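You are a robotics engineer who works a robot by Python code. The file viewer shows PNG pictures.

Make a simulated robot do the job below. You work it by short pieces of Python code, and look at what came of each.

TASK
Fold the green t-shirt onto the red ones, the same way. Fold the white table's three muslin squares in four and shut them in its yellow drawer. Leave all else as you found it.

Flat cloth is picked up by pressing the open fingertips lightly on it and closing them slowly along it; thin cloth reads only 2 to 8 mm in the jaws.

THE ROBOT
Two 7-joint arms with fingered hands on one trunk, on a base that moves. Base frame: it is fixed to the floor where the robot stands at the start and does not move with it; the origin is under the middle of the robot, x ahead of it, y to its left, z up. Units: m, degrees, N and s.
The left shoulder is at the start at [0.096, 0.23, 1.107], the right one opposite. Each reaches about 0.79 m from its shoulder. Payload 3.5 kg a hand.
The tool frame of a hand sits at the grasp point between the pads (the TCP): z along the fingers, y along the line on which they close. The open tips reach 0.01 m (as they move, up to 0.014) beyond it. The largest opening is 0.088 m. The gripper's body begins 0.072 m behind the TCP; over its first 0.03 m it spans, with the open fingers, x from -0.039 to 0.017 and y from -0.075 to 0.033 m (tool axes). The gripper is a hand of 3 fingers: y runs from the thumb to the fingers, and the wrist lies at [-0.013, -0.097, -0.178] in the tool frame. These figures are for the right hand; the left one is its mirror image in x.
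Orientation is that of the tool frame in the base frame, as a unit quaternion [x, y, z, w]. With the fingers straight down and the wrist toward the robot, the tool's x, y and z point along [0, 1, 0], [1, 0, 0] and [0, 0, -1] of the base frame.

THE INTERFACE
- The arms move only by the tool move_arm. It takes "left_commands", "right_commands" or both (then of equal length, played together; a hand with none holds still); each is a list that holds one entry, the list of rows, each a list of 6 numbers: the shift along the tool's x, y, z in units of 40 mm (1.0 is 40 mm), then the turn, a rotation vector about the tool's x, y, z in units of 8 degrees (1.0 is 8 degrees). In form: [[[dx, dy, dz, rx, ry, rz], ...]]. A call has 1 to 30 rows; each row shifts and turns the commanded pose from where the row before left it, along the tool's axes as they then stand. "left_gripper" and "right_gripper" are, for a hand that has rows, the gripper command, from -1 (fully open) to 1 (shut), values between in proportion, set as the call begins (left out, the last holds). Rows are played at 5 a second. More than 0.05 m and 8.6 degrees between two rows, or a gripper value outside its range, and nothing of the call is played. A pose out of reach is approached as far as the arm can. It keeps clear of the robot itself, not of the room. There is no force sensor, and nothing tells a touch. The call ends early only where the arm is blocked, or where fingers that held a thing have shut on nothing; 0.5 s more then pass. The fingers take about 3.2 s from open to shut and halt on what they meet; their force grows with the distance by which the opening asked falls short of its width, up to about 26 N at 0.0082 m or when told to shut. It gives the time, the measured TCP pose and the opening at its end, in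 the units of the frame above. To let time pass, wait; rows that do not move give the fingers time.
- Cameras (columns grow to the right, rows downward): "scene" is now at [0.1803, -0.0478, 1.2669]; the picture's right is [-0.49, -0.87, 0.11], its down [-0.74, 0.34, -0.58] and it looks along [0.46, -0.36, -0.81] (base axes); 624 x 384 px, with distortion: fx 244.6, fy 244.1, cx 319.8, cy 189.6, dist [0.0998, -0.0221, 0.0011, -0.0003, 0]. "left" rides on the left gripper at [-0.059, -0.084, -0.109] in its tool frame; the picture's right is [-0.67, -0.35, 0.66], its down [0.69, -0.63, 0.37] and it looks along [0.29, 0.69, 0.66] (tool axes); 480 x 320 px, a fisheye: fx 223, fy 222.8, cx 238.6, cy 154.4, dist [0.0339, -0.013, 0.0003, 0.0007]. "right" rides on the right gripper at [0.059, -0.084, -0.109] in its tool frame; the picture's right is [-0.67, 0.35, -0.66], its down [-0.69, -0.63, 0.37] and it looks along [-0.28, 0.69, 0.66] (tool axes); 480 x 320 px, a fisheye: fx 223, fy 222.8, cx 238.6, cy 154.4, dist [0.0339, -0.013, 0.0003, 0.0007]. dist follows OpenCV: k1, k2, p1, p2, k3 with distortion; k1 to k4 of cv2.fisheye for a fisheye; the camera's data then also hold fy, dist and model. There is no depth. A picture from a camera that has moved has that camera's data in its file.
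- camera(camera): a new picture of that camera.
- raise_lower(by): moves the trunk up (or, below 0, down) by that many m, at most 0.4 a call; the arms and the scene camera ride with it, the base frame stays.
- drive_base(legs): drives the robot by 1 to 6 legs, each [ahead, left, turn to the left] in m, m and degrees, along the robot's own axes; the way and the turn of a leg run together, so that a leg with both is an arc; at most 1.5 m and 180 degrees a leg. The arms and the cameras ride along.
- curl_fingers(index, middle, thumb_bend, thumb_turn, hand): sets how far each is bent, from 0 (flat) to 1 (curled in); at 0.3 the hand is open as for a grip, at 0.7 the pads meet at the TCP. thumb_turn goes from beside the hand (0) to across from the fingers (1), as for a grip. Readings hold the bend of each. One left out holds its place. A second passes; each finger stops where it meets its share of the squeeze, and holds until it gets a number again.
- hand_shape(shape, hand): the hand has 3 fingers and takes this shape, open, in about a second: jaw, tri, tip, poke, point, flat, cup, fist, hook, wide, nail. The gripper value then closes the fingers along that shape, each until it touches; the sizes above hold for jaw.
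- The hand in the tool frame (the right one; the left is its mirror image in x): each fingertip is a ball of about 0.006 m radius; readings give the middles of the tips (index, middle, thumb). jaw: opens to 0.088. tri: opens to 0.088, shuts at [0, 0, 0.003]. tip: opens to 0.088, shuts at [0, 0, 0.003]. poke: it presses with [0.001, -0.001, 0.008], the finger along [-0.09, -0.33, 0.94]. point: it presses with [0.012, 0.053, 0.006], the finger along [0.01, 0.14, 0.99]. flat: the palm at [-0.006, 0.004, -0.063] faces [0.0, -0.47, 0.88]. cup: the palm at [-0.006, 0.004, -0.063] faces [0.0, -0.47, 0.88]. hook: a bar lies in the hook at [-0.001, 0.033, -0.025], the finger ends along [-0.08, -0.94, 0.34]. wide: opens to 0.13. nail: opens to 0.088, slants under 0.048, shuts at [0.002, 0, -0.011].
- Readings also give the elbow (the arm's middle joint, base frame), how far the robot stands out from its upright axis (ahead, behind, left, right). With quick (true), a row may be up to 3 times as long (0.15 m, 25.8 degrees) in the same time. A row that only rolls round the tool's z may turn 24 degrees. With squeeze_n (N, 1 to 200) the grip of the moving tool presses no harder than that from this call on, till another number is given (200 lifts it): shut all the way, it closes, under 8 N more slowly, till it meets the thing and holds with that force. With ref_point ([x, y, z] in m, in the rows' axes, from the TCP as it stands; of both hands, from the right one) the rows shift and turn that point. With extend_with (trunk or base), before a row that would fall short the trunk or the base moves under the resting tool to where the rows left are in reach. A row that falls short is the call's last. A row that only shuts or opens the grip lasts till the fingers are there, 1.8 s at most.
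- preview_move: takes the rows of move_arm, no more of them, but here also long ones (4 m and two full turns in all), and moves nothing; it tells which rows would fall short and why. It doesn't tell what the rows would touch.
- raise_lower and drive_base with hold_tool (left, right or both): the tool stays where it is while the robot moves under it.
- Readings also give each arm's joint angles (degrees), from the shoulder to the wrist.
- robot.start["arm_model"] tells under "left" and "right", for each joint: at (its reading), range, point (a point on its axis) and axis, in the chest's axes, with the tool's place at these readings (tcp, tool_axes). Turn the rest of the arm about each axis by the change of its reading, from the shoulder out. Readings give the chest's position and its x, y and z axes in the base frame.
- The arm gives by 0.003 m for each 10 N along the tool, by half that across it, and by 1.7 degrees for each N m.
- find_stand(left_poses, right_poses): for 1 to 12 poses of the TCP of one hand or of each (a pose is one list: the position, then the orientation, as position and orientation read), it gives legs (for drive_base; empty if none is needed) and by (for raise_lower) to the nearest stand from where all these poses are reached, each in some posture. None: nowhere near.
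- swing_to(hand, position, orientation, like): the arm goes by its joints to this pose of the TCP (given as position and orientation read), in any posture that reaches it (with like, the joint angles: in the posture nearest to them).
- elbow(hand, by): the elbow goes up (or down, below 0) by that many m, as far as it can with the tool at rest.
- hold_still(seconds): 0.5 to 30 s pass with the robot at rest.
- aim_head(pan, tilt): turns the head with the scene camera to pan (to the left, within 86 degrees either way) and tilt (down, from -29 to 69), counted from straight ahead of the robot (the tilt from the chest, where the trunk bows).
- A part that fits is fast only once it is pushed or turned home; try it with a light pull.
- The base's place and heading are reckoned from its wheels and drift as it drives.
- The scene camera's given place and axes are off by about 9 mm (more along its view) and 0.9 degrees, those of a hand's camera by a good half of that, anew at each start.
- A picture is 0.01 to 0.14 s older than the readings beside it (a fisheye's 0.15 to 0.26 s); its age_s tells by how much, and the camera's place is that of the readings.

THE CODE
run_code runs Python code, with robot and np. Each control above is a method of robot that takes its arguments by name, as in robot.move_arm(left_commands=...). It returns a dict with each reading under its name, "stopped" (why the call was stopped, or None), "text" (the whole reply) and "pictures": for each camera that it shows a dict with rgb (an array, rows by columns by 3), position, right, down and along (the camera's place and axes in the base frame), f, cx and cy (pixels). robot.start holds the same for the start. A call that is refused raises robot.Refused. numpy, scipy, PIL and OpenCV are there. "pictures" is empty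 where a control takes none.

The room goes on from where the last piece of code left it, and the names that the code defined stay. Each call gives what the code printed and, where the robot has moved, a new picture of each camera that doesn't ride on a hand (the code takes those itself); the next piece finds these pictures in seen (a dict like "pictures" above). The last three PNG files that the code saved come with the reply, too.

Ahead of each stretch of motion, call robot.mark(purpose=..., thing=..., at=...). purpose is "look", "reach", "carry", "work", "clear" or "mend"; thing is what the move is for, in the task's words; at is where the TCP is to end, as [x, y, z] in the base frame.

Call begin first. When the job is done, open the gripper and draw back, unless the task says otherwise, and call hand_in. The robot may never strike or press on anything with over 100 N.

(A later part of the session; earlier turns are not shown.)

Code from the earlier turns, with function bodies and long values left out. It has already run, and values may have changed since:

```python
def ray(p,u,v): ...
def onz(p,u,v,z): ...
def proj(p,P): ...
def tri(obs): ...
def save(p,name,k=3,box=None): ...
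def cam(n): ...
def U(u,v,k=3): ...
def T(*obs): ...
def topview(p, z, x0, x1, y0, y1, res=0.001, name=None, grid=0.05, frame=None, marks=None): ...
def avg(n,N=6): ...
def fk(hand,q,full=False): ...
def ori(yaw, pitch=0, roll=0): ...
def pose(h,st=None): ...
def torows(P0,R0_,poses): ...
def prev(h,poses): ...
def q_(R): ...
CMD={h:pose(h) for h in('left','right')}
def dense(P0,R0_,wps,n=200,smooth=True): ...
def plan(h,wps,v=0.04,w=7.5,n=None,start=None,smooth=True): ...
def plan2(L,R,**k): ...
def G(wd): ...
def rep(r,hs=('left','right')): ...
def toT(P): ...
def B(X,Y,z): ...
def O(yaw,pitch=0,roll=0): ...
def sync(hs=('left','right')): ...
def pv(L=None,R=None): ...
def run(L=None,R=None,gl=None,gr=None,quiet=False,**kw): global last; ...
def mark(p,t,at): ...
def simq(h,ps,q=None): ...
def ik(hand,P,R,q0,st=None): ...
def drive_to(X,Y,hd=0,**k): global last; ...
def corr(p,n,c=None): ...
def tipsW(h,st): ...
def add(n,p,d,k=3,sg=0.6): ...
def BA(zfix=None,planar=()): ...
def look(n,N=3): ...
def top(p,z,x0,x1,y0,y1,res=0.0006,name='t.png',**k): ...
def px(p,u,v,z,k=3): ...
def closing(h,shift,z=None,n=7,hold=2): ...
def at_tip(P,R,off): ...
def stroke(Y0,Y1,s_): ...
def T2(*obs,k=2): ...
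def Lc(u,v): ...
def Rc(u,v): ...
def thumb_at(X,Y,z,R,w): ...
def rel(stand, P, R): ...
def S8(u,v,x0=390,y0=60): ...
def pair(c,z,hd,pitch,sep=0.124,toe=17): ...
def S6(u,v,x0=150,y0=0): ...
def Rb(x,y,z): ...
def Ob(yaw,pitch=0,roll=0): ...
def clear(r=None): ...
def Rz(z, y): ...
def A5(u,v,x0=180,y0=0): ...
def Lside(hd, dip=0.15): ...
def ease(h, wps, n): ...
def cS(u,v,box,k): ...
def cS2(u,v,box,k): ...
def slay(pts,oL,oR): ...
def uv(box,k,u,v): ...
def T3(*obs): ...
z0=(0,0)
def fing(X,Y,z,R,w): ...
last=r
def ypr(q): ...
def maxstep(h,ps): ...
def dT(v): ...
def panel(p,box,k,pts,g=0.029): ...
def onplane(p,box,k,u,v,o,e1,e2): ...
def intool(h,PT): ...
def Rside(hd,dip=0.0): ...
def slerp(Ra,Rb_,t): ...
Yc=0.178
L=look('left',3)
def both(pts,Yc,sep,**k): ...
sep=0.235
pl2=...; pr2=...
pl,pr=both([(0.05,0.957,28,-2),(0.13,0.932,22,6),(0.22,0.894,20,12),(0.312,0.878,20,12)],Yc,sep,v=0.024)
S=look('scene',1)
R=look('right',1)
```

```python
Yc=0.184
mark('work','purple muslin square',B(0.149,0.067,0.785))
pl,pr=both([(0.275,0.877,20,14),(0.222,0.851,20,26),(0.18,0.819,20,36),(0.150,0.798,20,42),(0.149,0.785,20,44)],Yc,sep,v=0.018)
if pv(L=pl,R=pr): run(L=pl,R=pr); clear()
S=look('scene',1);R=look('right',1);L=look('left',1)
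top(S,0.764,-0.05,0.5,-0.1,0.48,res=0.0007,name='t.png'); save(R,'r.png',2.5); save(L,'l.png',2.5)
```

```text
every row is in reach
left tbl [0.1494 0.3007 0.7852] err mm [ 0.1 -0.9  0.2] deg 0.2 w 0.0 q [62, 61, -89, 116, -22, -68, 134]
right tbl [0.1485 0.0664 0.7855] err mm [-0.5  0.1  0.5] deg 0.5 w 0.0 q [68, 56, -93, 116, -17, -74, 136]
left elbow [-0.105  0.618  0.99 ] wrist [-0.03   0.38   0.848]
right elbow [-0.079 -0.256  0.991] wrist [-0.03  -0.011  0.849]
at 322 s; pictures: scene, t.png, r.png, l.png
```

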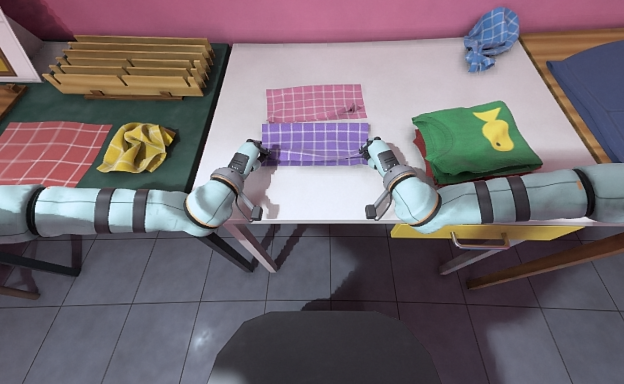

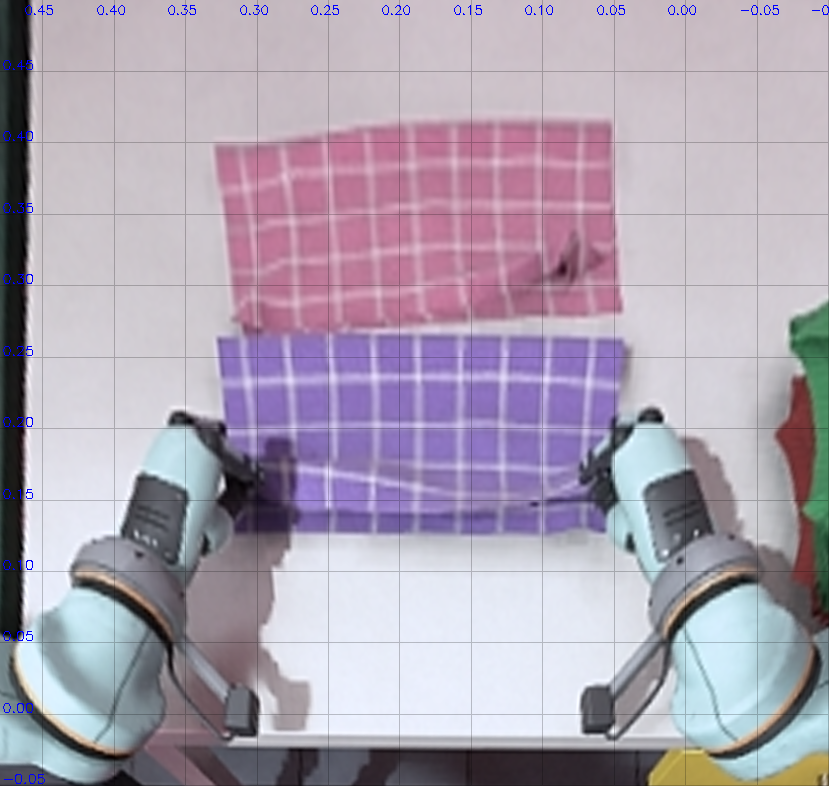

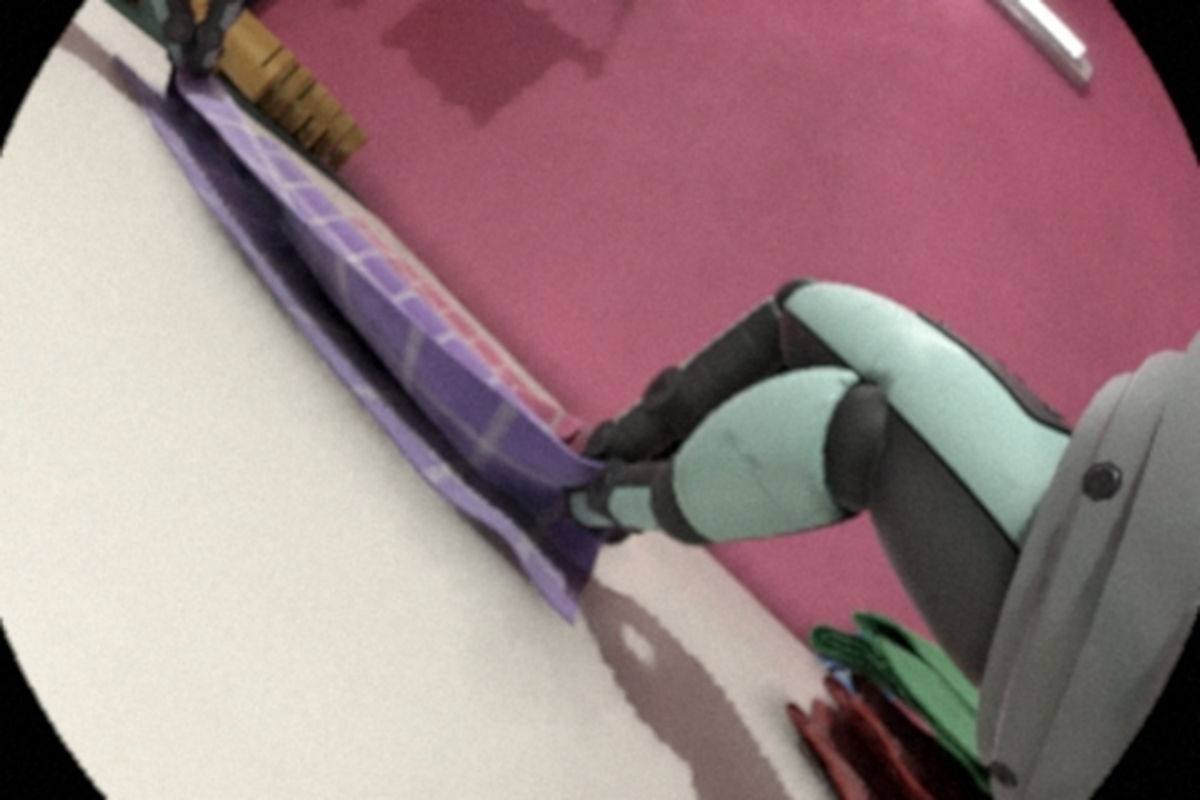

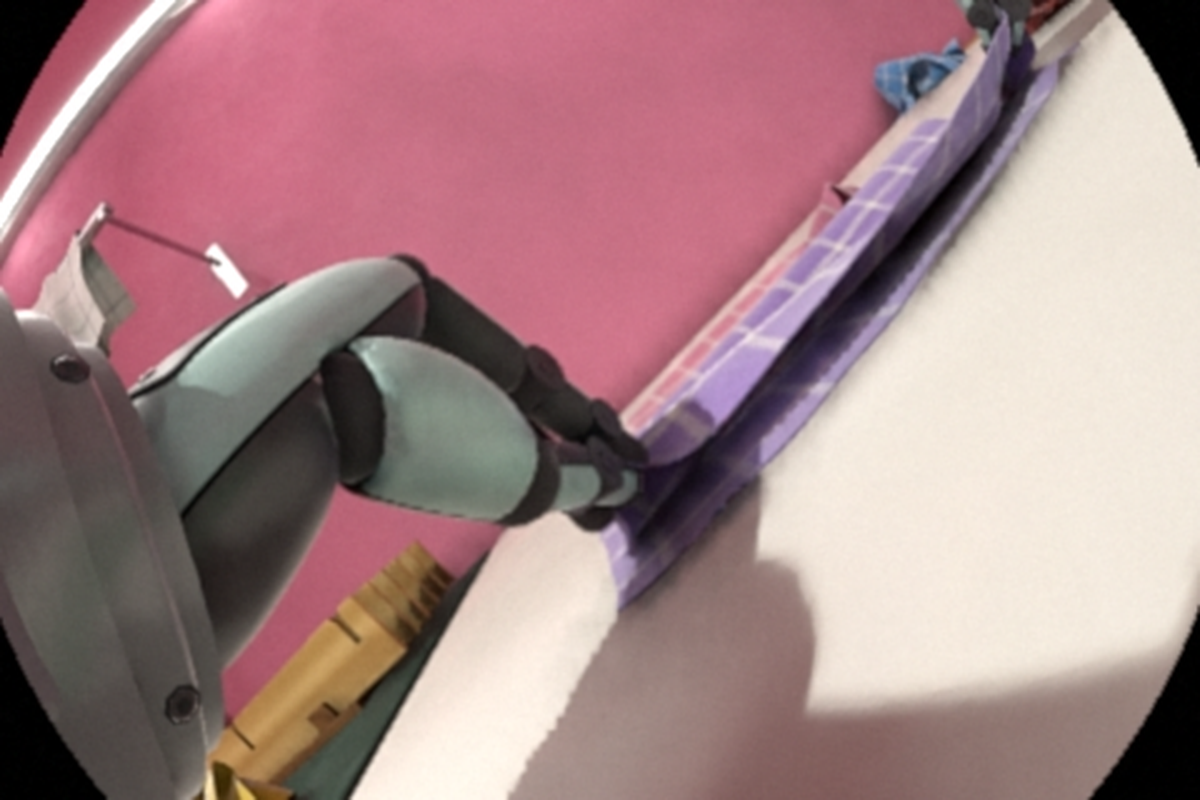

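```python
mark('clear','purple muslin square',B(0.10,0.05,0.87))
pl=[CMD['left']]*3;pr=[CMD['right']]*3
a,b=both([(0.134,0.787,20,44),(0.112,0.797,20,42),(0.10,0.83,20,36)],Yc,sep+0.012,v=0.014)
pl+=a;pr+=b
a=plan('left',[(B(0.13,0.35,0.91),slerp(pl[-1][1],Lside(-90,0.15),0.4)),(B(0.17,0.395,0.99),Lside(-90,0.15))],start=pl[-1])
b=plan('right',[(B(0.125,0.03,0.91),O(16,24)),(B(0.245,-0.16,0.95),O(0,10))],start=pr[-1],n=len(a))
print(len(pl),len(a))
if pv(L=pl+a,R=pr+b):
    run(L=pl,R=pr,gl=G(0.022),gr=G(0.022),quiet=True)
    mark('reach','blue muslin square',B(0.46,-0.30,0.78))
    run(L=a,R=b,gl=G(0.036),gr=G(0.03)); clear()
S=look('scene',2);R=look('right',4)
top(S,0.764,-0.05,0.5,-0.1,0.48,res=0.0007,name='t.png'); save(R,'r.png',3)
```

```text
9 12
every row is in reach
left tbl [0.1701 0.3937 0.9905] err mm [-0.2 -1.3  0.5] deg 0.2 w 0.0337 q [50, 85, -47, 102, 0, 27, 153]
right tbl [ 0.2458 -0.1606  0.9505] err mm [ 0.6 -0.7  0.5] deg 0.3 w 0.0314 q [100, 84, -91, 99, 79, -50, 68]
left elbow [-0.186  0.686  1.066] wrist [0.071 0.573 1.006]
right elbow [-0.129 -0.31   1.165] wrist [ 0.118 -0.173  1.112]
at 328 s; pictures: scene, t.png, r.png
```

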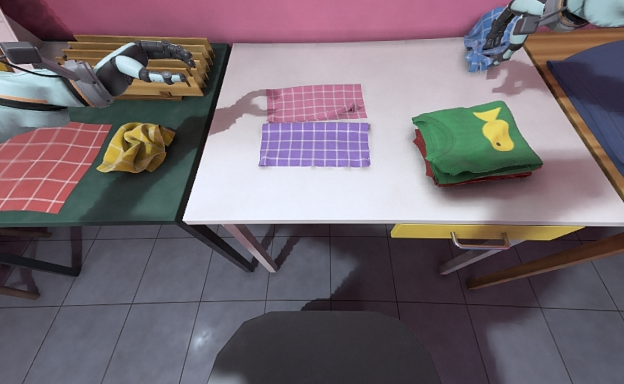

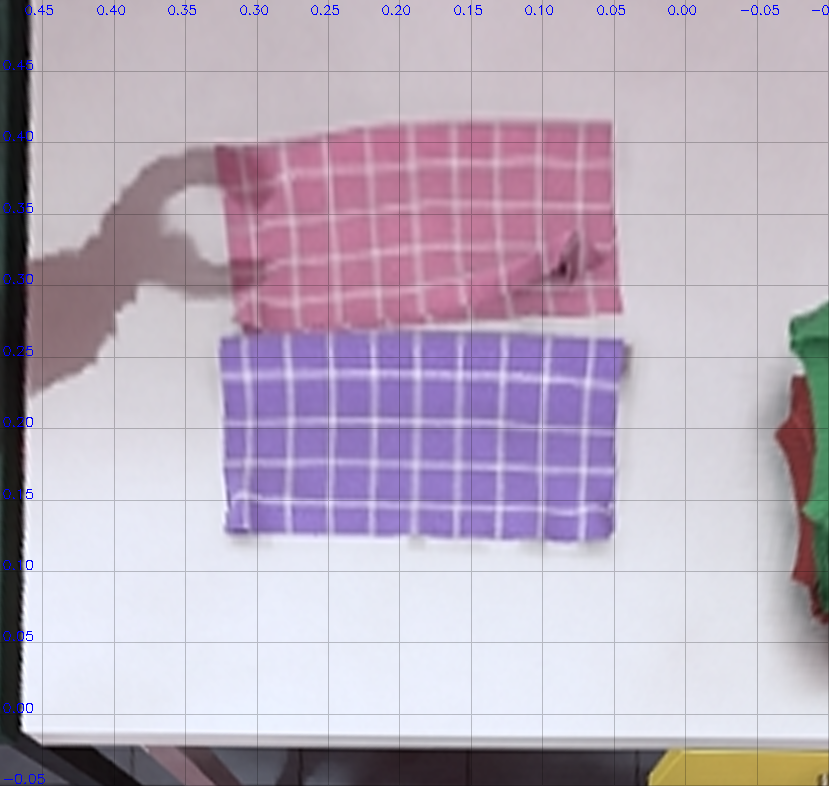

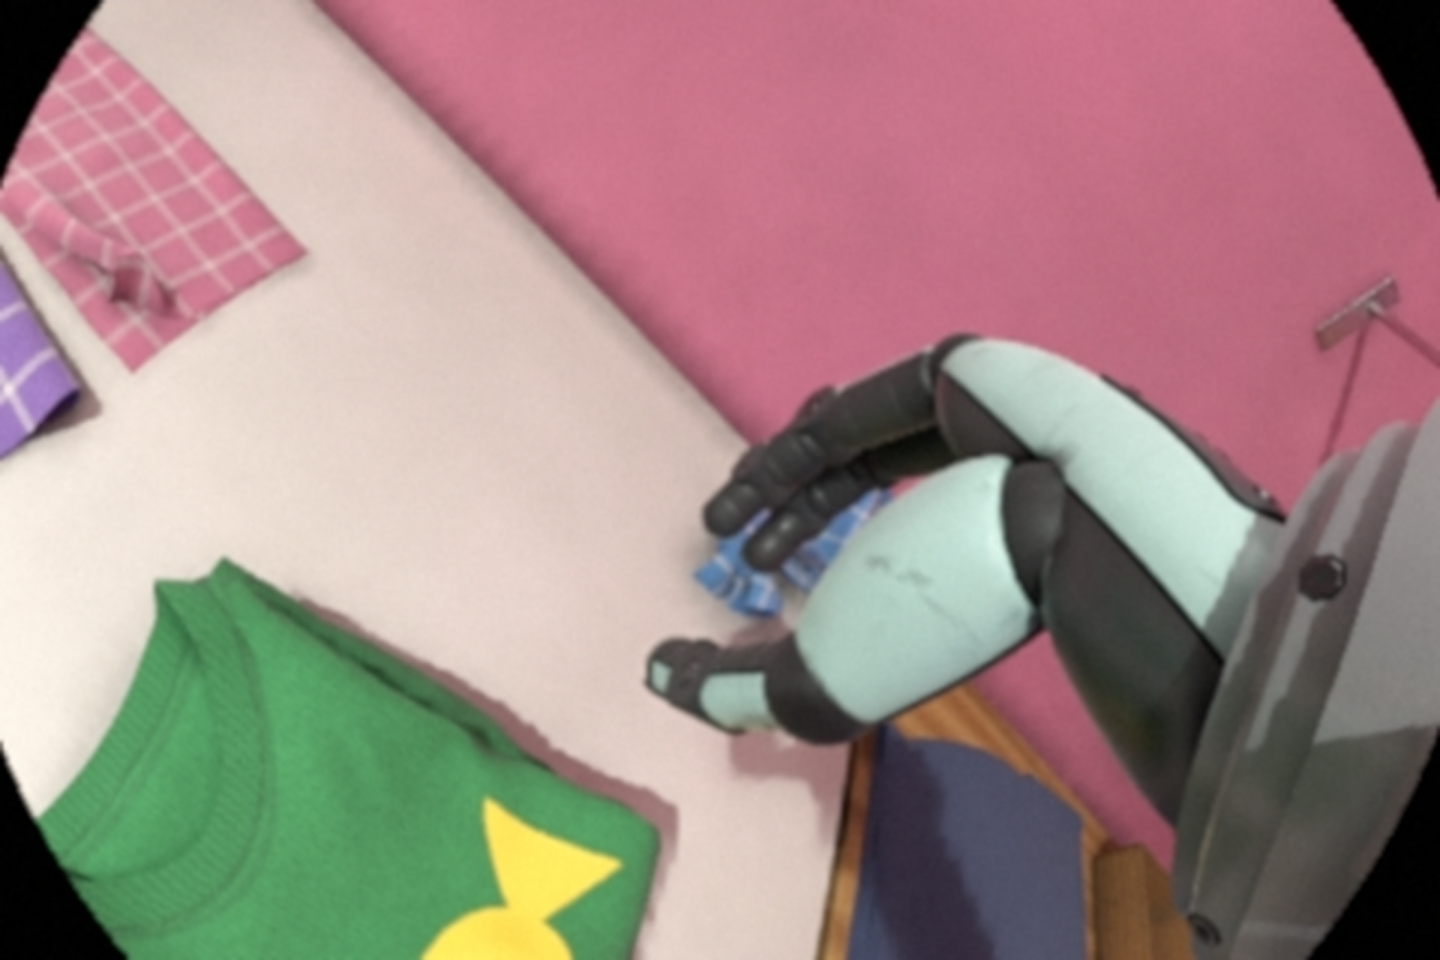

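```python
Spur=S
drive_to(-0.265,0.06,0); clear(); rep(last)
S=look('scene',4);R=look('right',6)
save(R,'r.png',3)
```

```text
leg [ 0.131 -0.105 -0.1  ] stand [-0.26   0.066  0.   ] -0.2 None
left elbow [-0.052  0.58   1.066] wrist [0.205 0.466 1.006]
right elbow [ 0.002 -0.417  1.165] wrist [ 0.25  -0.28   1.113]
left tbl [0.3037 0.2862 0.9907] err mm [0. 0. 0.] deg 0.0 w 0.0337 q [50, 85, -47, 102, 0, 27, 153]
right tbl [ 0.3779 -0.268   0.951 ] err mm [0. 0. 0.] deg 0.0 w 0.0314 q [100, 84, -90, 99, 79, -50, 68]
at 330 s; pictures: scene, r.png
```

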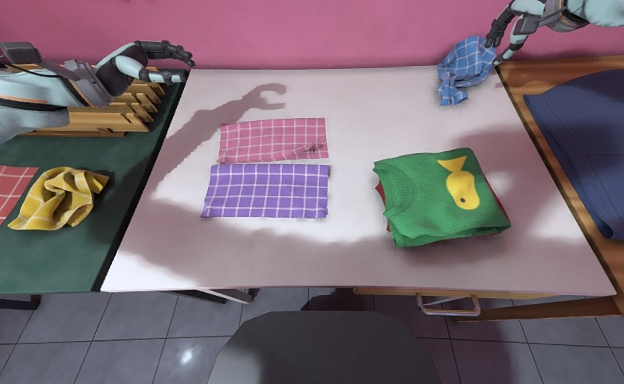

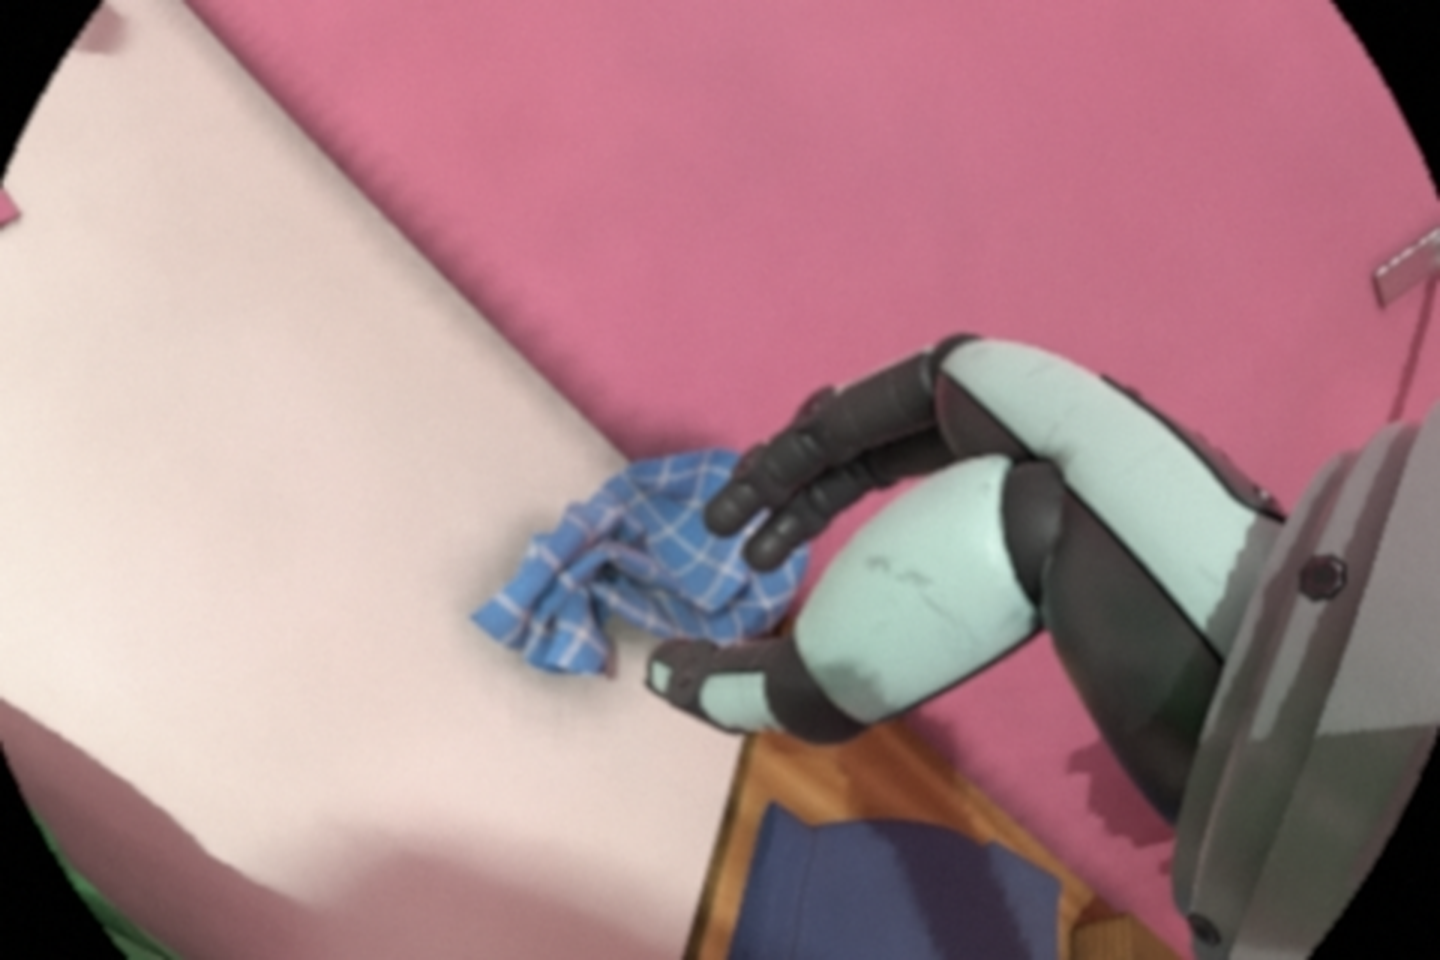

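```python
Rb1=R;Sb1=S
save(R,'r.png',10,box=(150,140,275,235)); save(S,'s.png',14,box=(428,28,508,115))
```

```text
at 330 s; pictures: r.png, s.png
```

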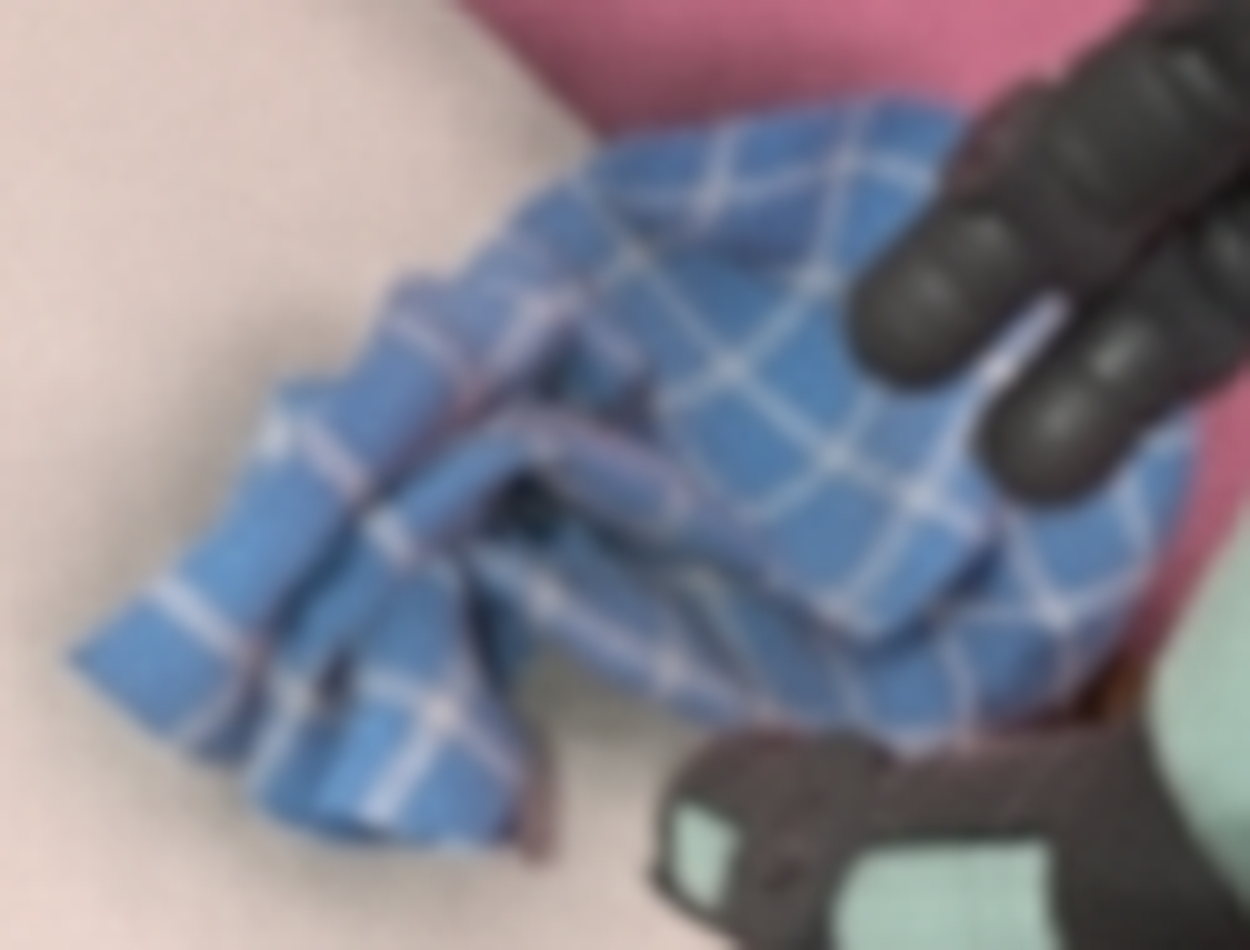

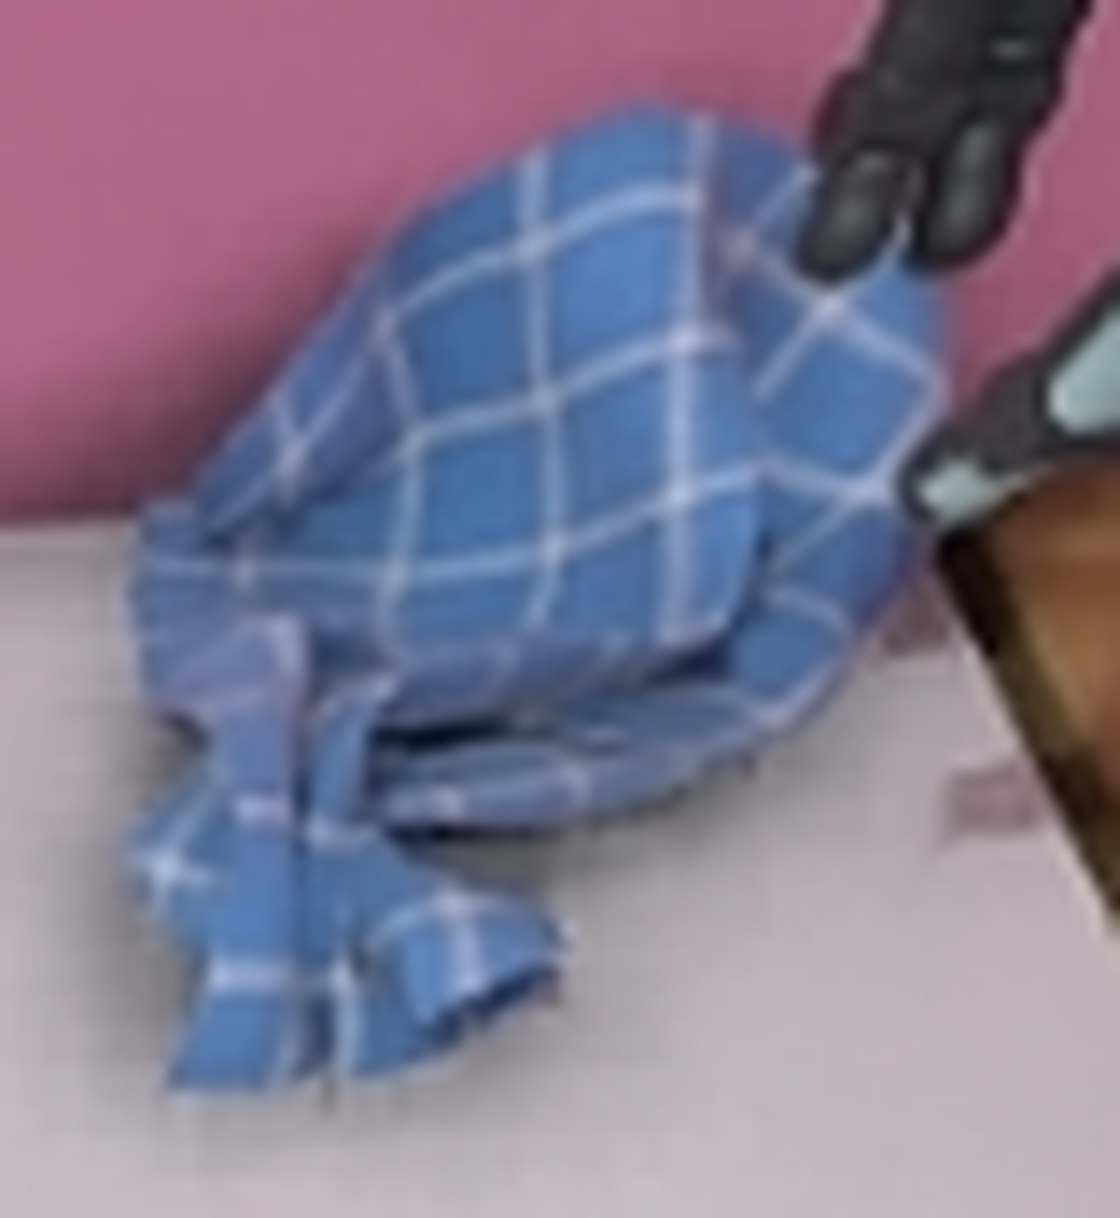

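```python
bR=(150,140);bS=(428,28)
for nm,r_,s in (('corner',(66,657),(166,1092)),('hemL0',(160,590),(212,972)),('x00',(250,655),(293,975)),('hemN0',(185,748),(280,1085)),('x10',(362,490),(290,810)),('L1',(305,428),(238,805)),('side x',(275,437),(168,870)),('rufx',(440,712),(455,903)),('valley x',(297,695),(343,968)),('right tip',(525,845),(560,990))):
    print(nm,T3((R,bR,10,*r_),(S,bS,14,*s)))
```

```text
corner (array([ 0.449 , -0.2619,  0.7635]), array([0.0003, 0.0003]))
hemL0 (array([ 0.4545, -0.2627,  0.786 ]), array([0.0014, 0.0014]))
x00 (array([ 0.4591, -0.2804,  0.7809]), array([0.0009, 0.0009]))
hemN0 (array([ 0.4514, -0.2846,  0.7617]), array([0.0006, 0.0006]))
x10 (array([ 0.4823, -0.2771,  0.7987]), array([0.001, 0.001]))
L1 (array([ 0.4785, -0.2641,  0.8041]), array([0.0003, 0.0003]))
side x (array([ 0.498 , -0.268 ,  0.7743]), array([0., 0.]))
rufx (array([ 0.467 , -0.3075,  0.7894]), array([0.0007, 0.0007]))
valley x (array([ 0.4581, -0.2887,  0.7827]), array([0.0013, 0.0013]))
right tip (array([ 0.4803, -0.3454,  0.7568]), array([0.0005, 0.0005]))
at 330 s; pictures: none, as the robot has not moved
```

```python
mark('reach','blue muslin square',B(0.482,-0.271,0.794))
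Rq=O(-40,10)
ps=plan('right',[(B(0.465,-0.266,0.87),O(-32,10)),(B(0.479,-0.269,0.835),Rq)],v=0.03)
if pv(R=ps+plan('right',[(B(0.482,-0.271,0.794),Rq)],start=ps[-1])): run(R=ps,gr=G(0.032)); clear()
R=look('right',4)
save(R,'r.png',6,box=(130,120,330,290))
```

```text
every row is in reach
right tbl [ 0.4795 -0.2686  0.8356] err mm [0.6 0.3 0.6] deg 0.2 w 0.0337 q [94, 48, -95, 58, 73, -70, 109]
left elbow [-0.052  0.58   1.066] wrist [0.205 0.466 1.006]
right elbow [ 0.117 -0.292  1.086] wrist [ 0.373 -0.196  0.996]
at 332 s; pictures: scene, r.png
```

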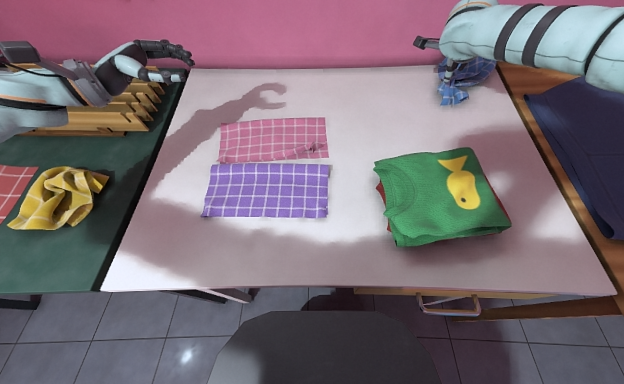

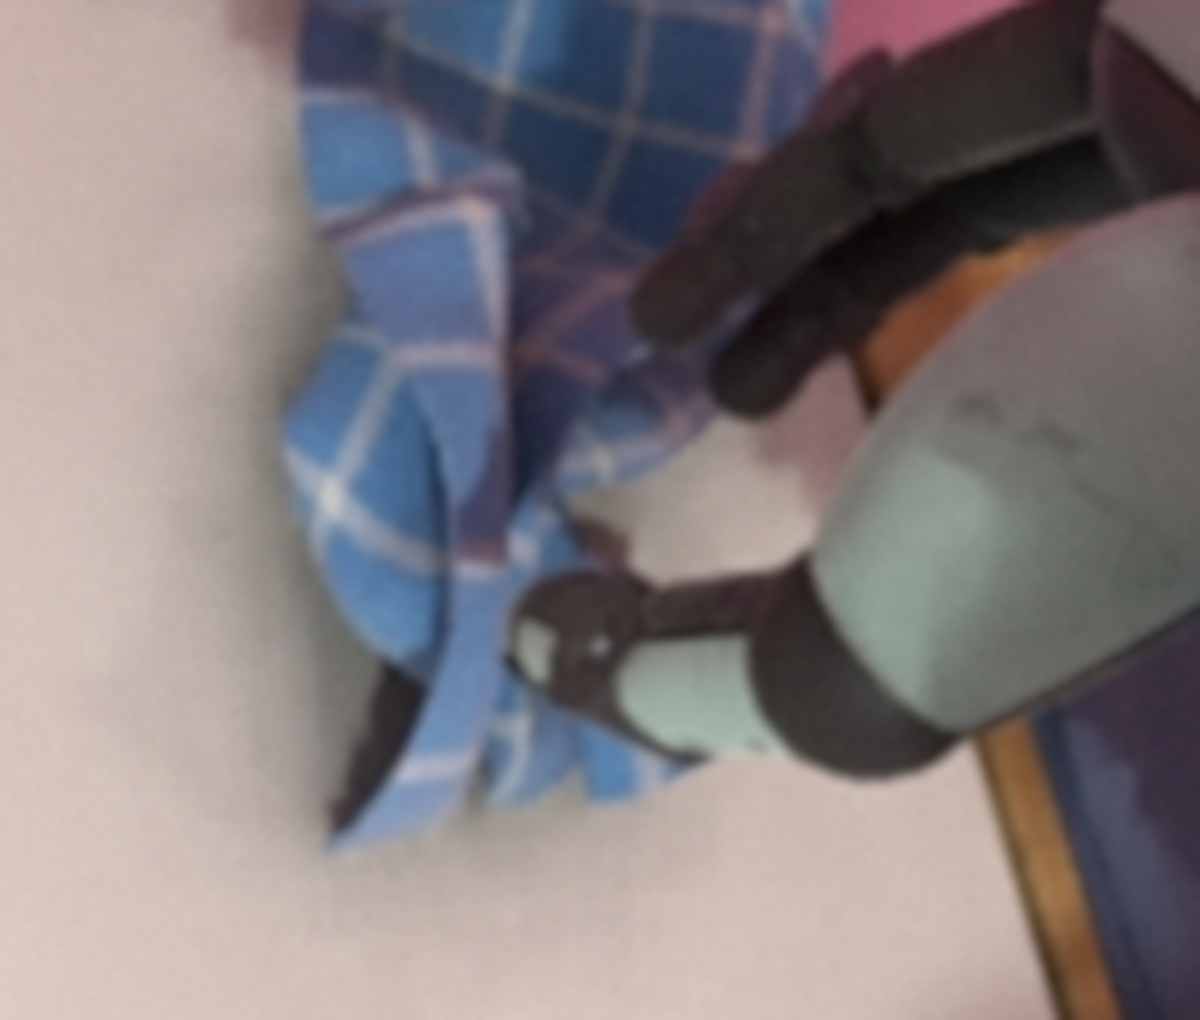

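```python
ps=plan('right',[(B(0.482,-0.268,0.794),Rq)],n=3)
run(R=ps,quiet=True)
run(R=[CMD['right']]*2,gr=1); print(last['right_bend'])
mark('carry','blue muslin square',B(0.30,0.06,1.16))
ps=plan('right',[(B(0.475,-0.265,0.86),Rq),(B(0.455,-0.245,0.98),O(-18,18))],v=0.03)
run(R=ps); clear()
R=look('right',1); save(R,'r.png',3)
```

```text
right tbl [ 0.4821 -0.2675  0.7937] err mm [ 0.2  0.4 -0.3] deg 0.2 w 0.0 q [90, 44, -95, 52, 69, -66, 109]
[0.71, 0.72, 0.7, 1.0]
right tbl [ 0.4545 -0.2451  0.98  ] err mm [-0.5 -0.   0. ] deg 0.3 w 0.0 q [104, 67, -91, 85, 68, -66, 96]
left elbow [-0.052  0.58   1.066] wrist [0.205 0.466 1.006]
right elbow [ 0.067 -0.359  1.163] wrist [ 0.308 -0.209  1.122]
at 339 s; pictures: scene, r.png
```

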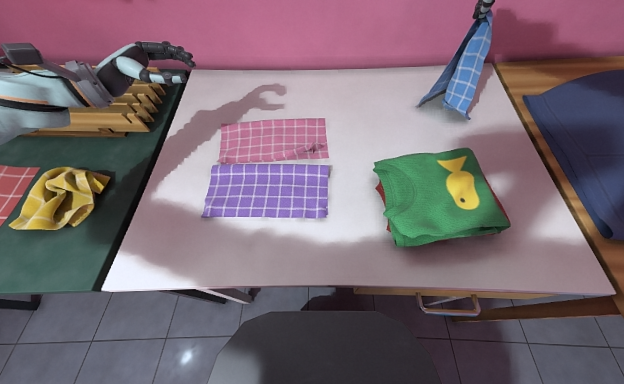

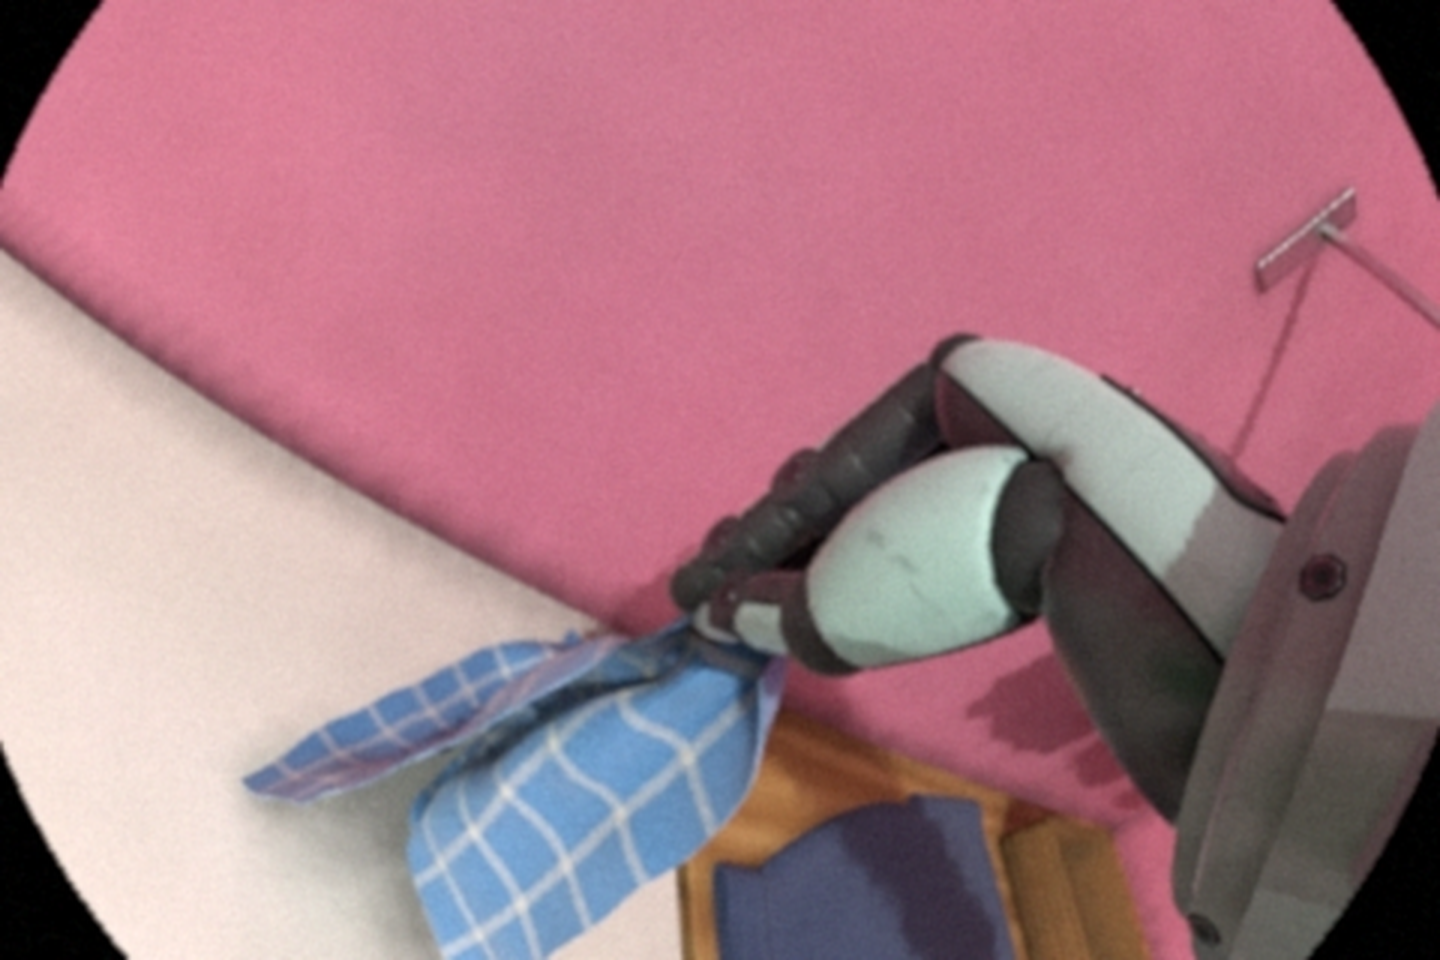

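```python
mark('carry','blue muslin square',B(0.05,0.17,1.19))
pr=ease('right',[(B(0.44,-0.20,1.12),O(0,26)),(B(0.39,-0.04,1.185),O(28,34)),(B(0.315,0.05,1.19),O(50,38))],16)
print(maxstep('right',pr))
if pv(R=pr):
    run(R=pr); clear()
    drive_to(-0.528,0.18,0); clear(); rep(last)
    for i in range(3): S=look('scene',1)
    S=look('scene',1);L=look('left',1);R=look('right',1)
    save(S,'s.png',6,box=(240,0,420,170)); save(L,'l.png',3); save(R,'r.png',2)
```

```text
(np.float64(0.04551255263552755), np.float64(7.614708541387834))
every row is in reach
clock: 341.8
left_position: [1.0423, -0.0637, 0.9906]
left_orientation: [0.6, 0.463, -0.515, 0.4]
left_width: 0.0337
left_shape: jaw
left_bend: [0.54, 0.54, 0.55, 1.0]
left_fingertips: [[-0.0049, 0.0237, 0.003], [0.0099, 0.0238, 0.0031], [-0.0001, -0.0253, 0.0027]]
left_joint angles: [49.8, 84.8, -47.2, 102.1, -0.2, 27.0, 153.2]
left_elbow: [0.768, 0.307, 1.067]
right_position: [1.0532, -0.5544, 1.1312]
right_orientation: [0.753, 0.614, 0.148, 0.182]
right_width: 0.0
right_shape: jaw
right_bend: [0.77, 0.67, 0.72, 1.0]
right_fingertips: [[0.0033, -0.0133, -0.0036], [-0.0102, 0.0049, 0.0063], [-0.0052, 0.0026, -0.0011]]
right_joint angles: [115.1, 74.2, -84.0, 90.8, 77.7, -57.3, 70.8]
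right_elbow: [0.617, -0.637, 1.209]
right joints allow a turn about the tool's z of: [110.0, -90.0]
trunk travel left (down, up): [-0.167, 0.288]
robot x, y, heading: [0.4416, -0.1374, -14.5]
stands out: [0.72, 0.25, 0.58, 0.51]
chest position: [0.4784, -0.1526, 1.0854]
chest axes: [[0.9443, -0.2435, -0.2212], [0.2496, 0.9683, -0.0002], [0.2143, -0.055, 0.9752]]
head pan, tilt: [0.1, 48.0]
stopped in row 8 (right hand): the arm was blocked; the commanded pose is now the measured one
left tbl [0.304  0.2863 0.9906] err mm [ 0.3  0.  -0.1] deg 0.2 w 0.0337 q [50, 85, -47, 102, 0, 27, 153]
right tbl [ 0.4358 -0.1865  1.1312] err mm [  58.6 -259.   -58.8] deg 48.5 w 0.0 q [115, 74, -84, 91, 78, -57, 71]
STOPPED stopped in row 8 (right hand): the arm was blocked; the commanded pose is now the measured one
Traceback (most recent call last):
  File "code148", line 5, in <module>
    run(R=pr); clear()
    ~~~^^^^^^
  File "code9", line 63, in run
    print(r['text']); rep(r); sync([h for h,ps in(('left',L),('right',R)) if ps]); raise RuntimeError('move ended early')
                                                                                   ^^^^^^^^^^^^^^^^^^^^^^^^^^^^^^^^^^^^^^
RuntimeError: move ended early
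at 342 s; pictures: scene
```

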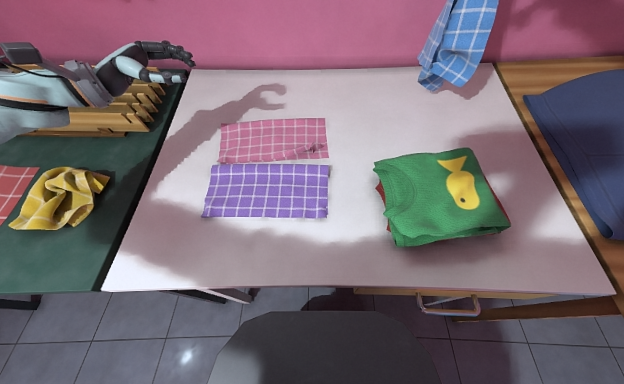

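```python
clear()
L=look('left',2);R=look('right',2)
save(L,'l.png',3); save(R,'r.png',3)
print([toT(p[0]).round(3) for p in pr[5:10]])
```

```text
left elbow [-0.051  0.58   1.066] wrist [0.205 0.465 1.006]
right elbow [ 0.036 -0.372  1.209] wrist [ 0.266 -0.205  1.248]
[array([ 0.442, -0.206,  1.112]), array([ 0.433, -0.178,  1.139]), array([ 0.422, -0.139,  1.159]), array([ 0.409, -0.097,  1.174]), array([ 0.397, -0.059,  1.183])]
at 346 s; pictures: l.png, r.png
```

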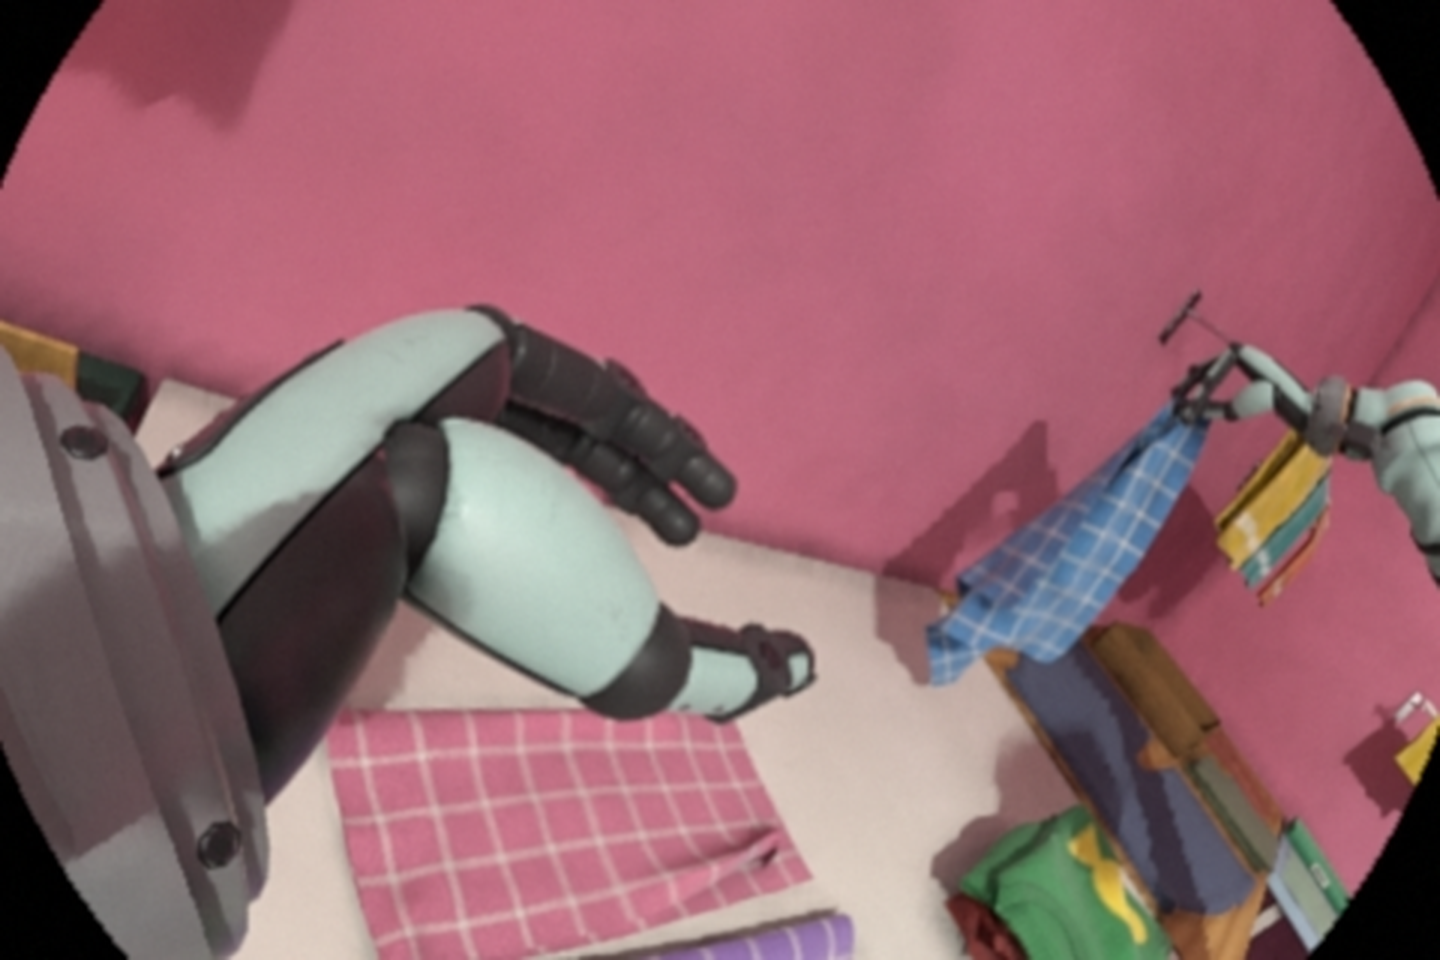

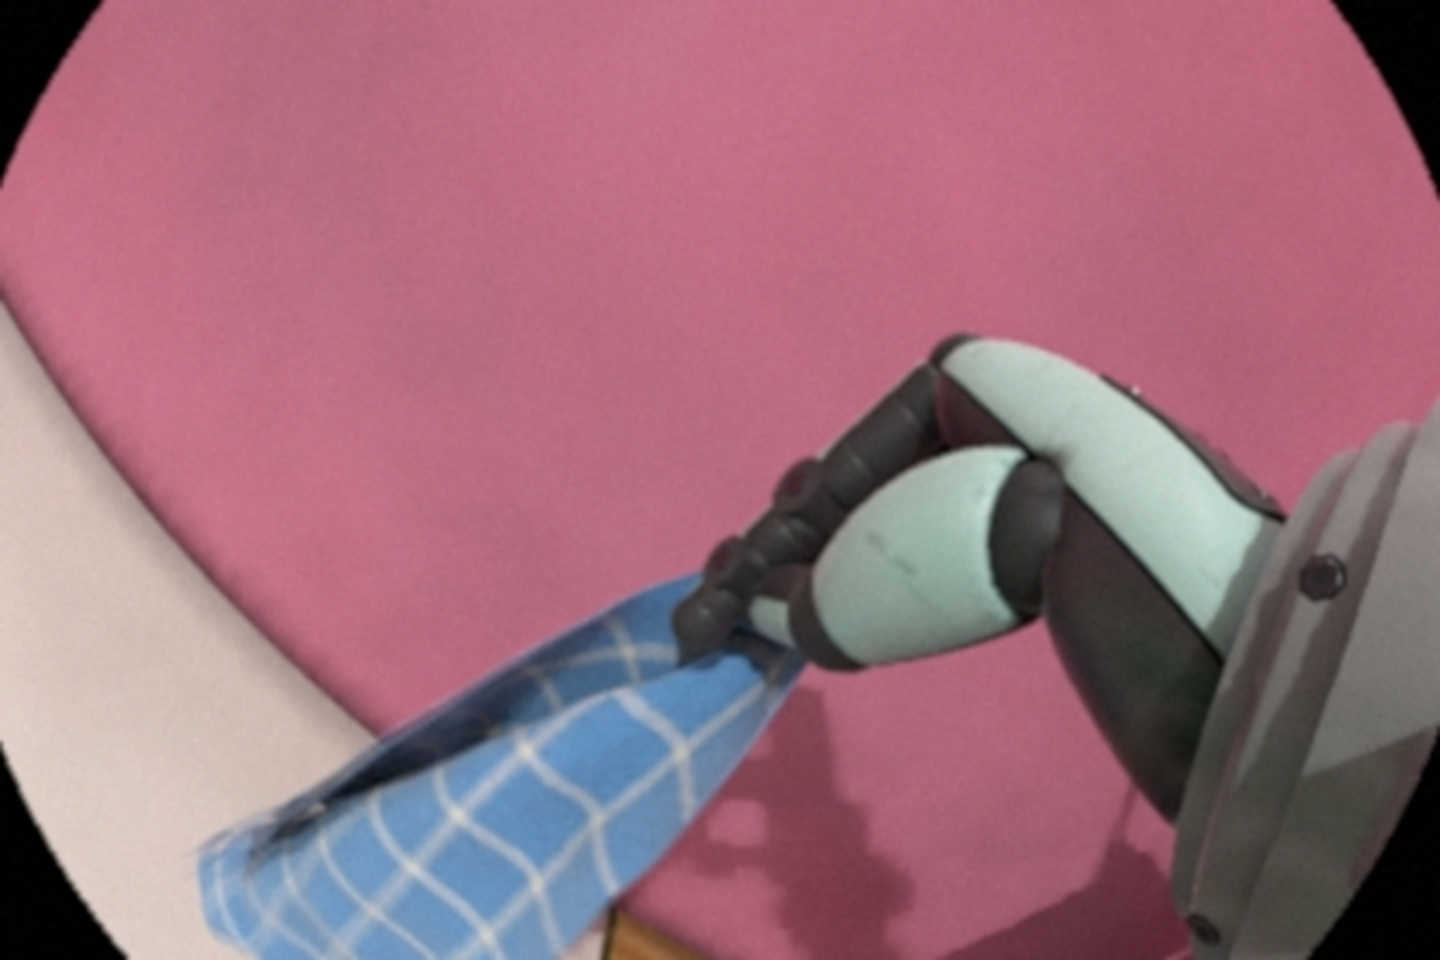

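```python
print('bracket lower end',T3((L,z0,3,1163,342),(Rb1,z0,3,1380,292)))
save(L,'l.png',8,box=(370,85,480,215))
```

```text
bracket lower end (array([ 0.6306, -0.4752,  1.2296]), array([0.0005, 0.0005]))
at 346 s; pictures: l.png
```

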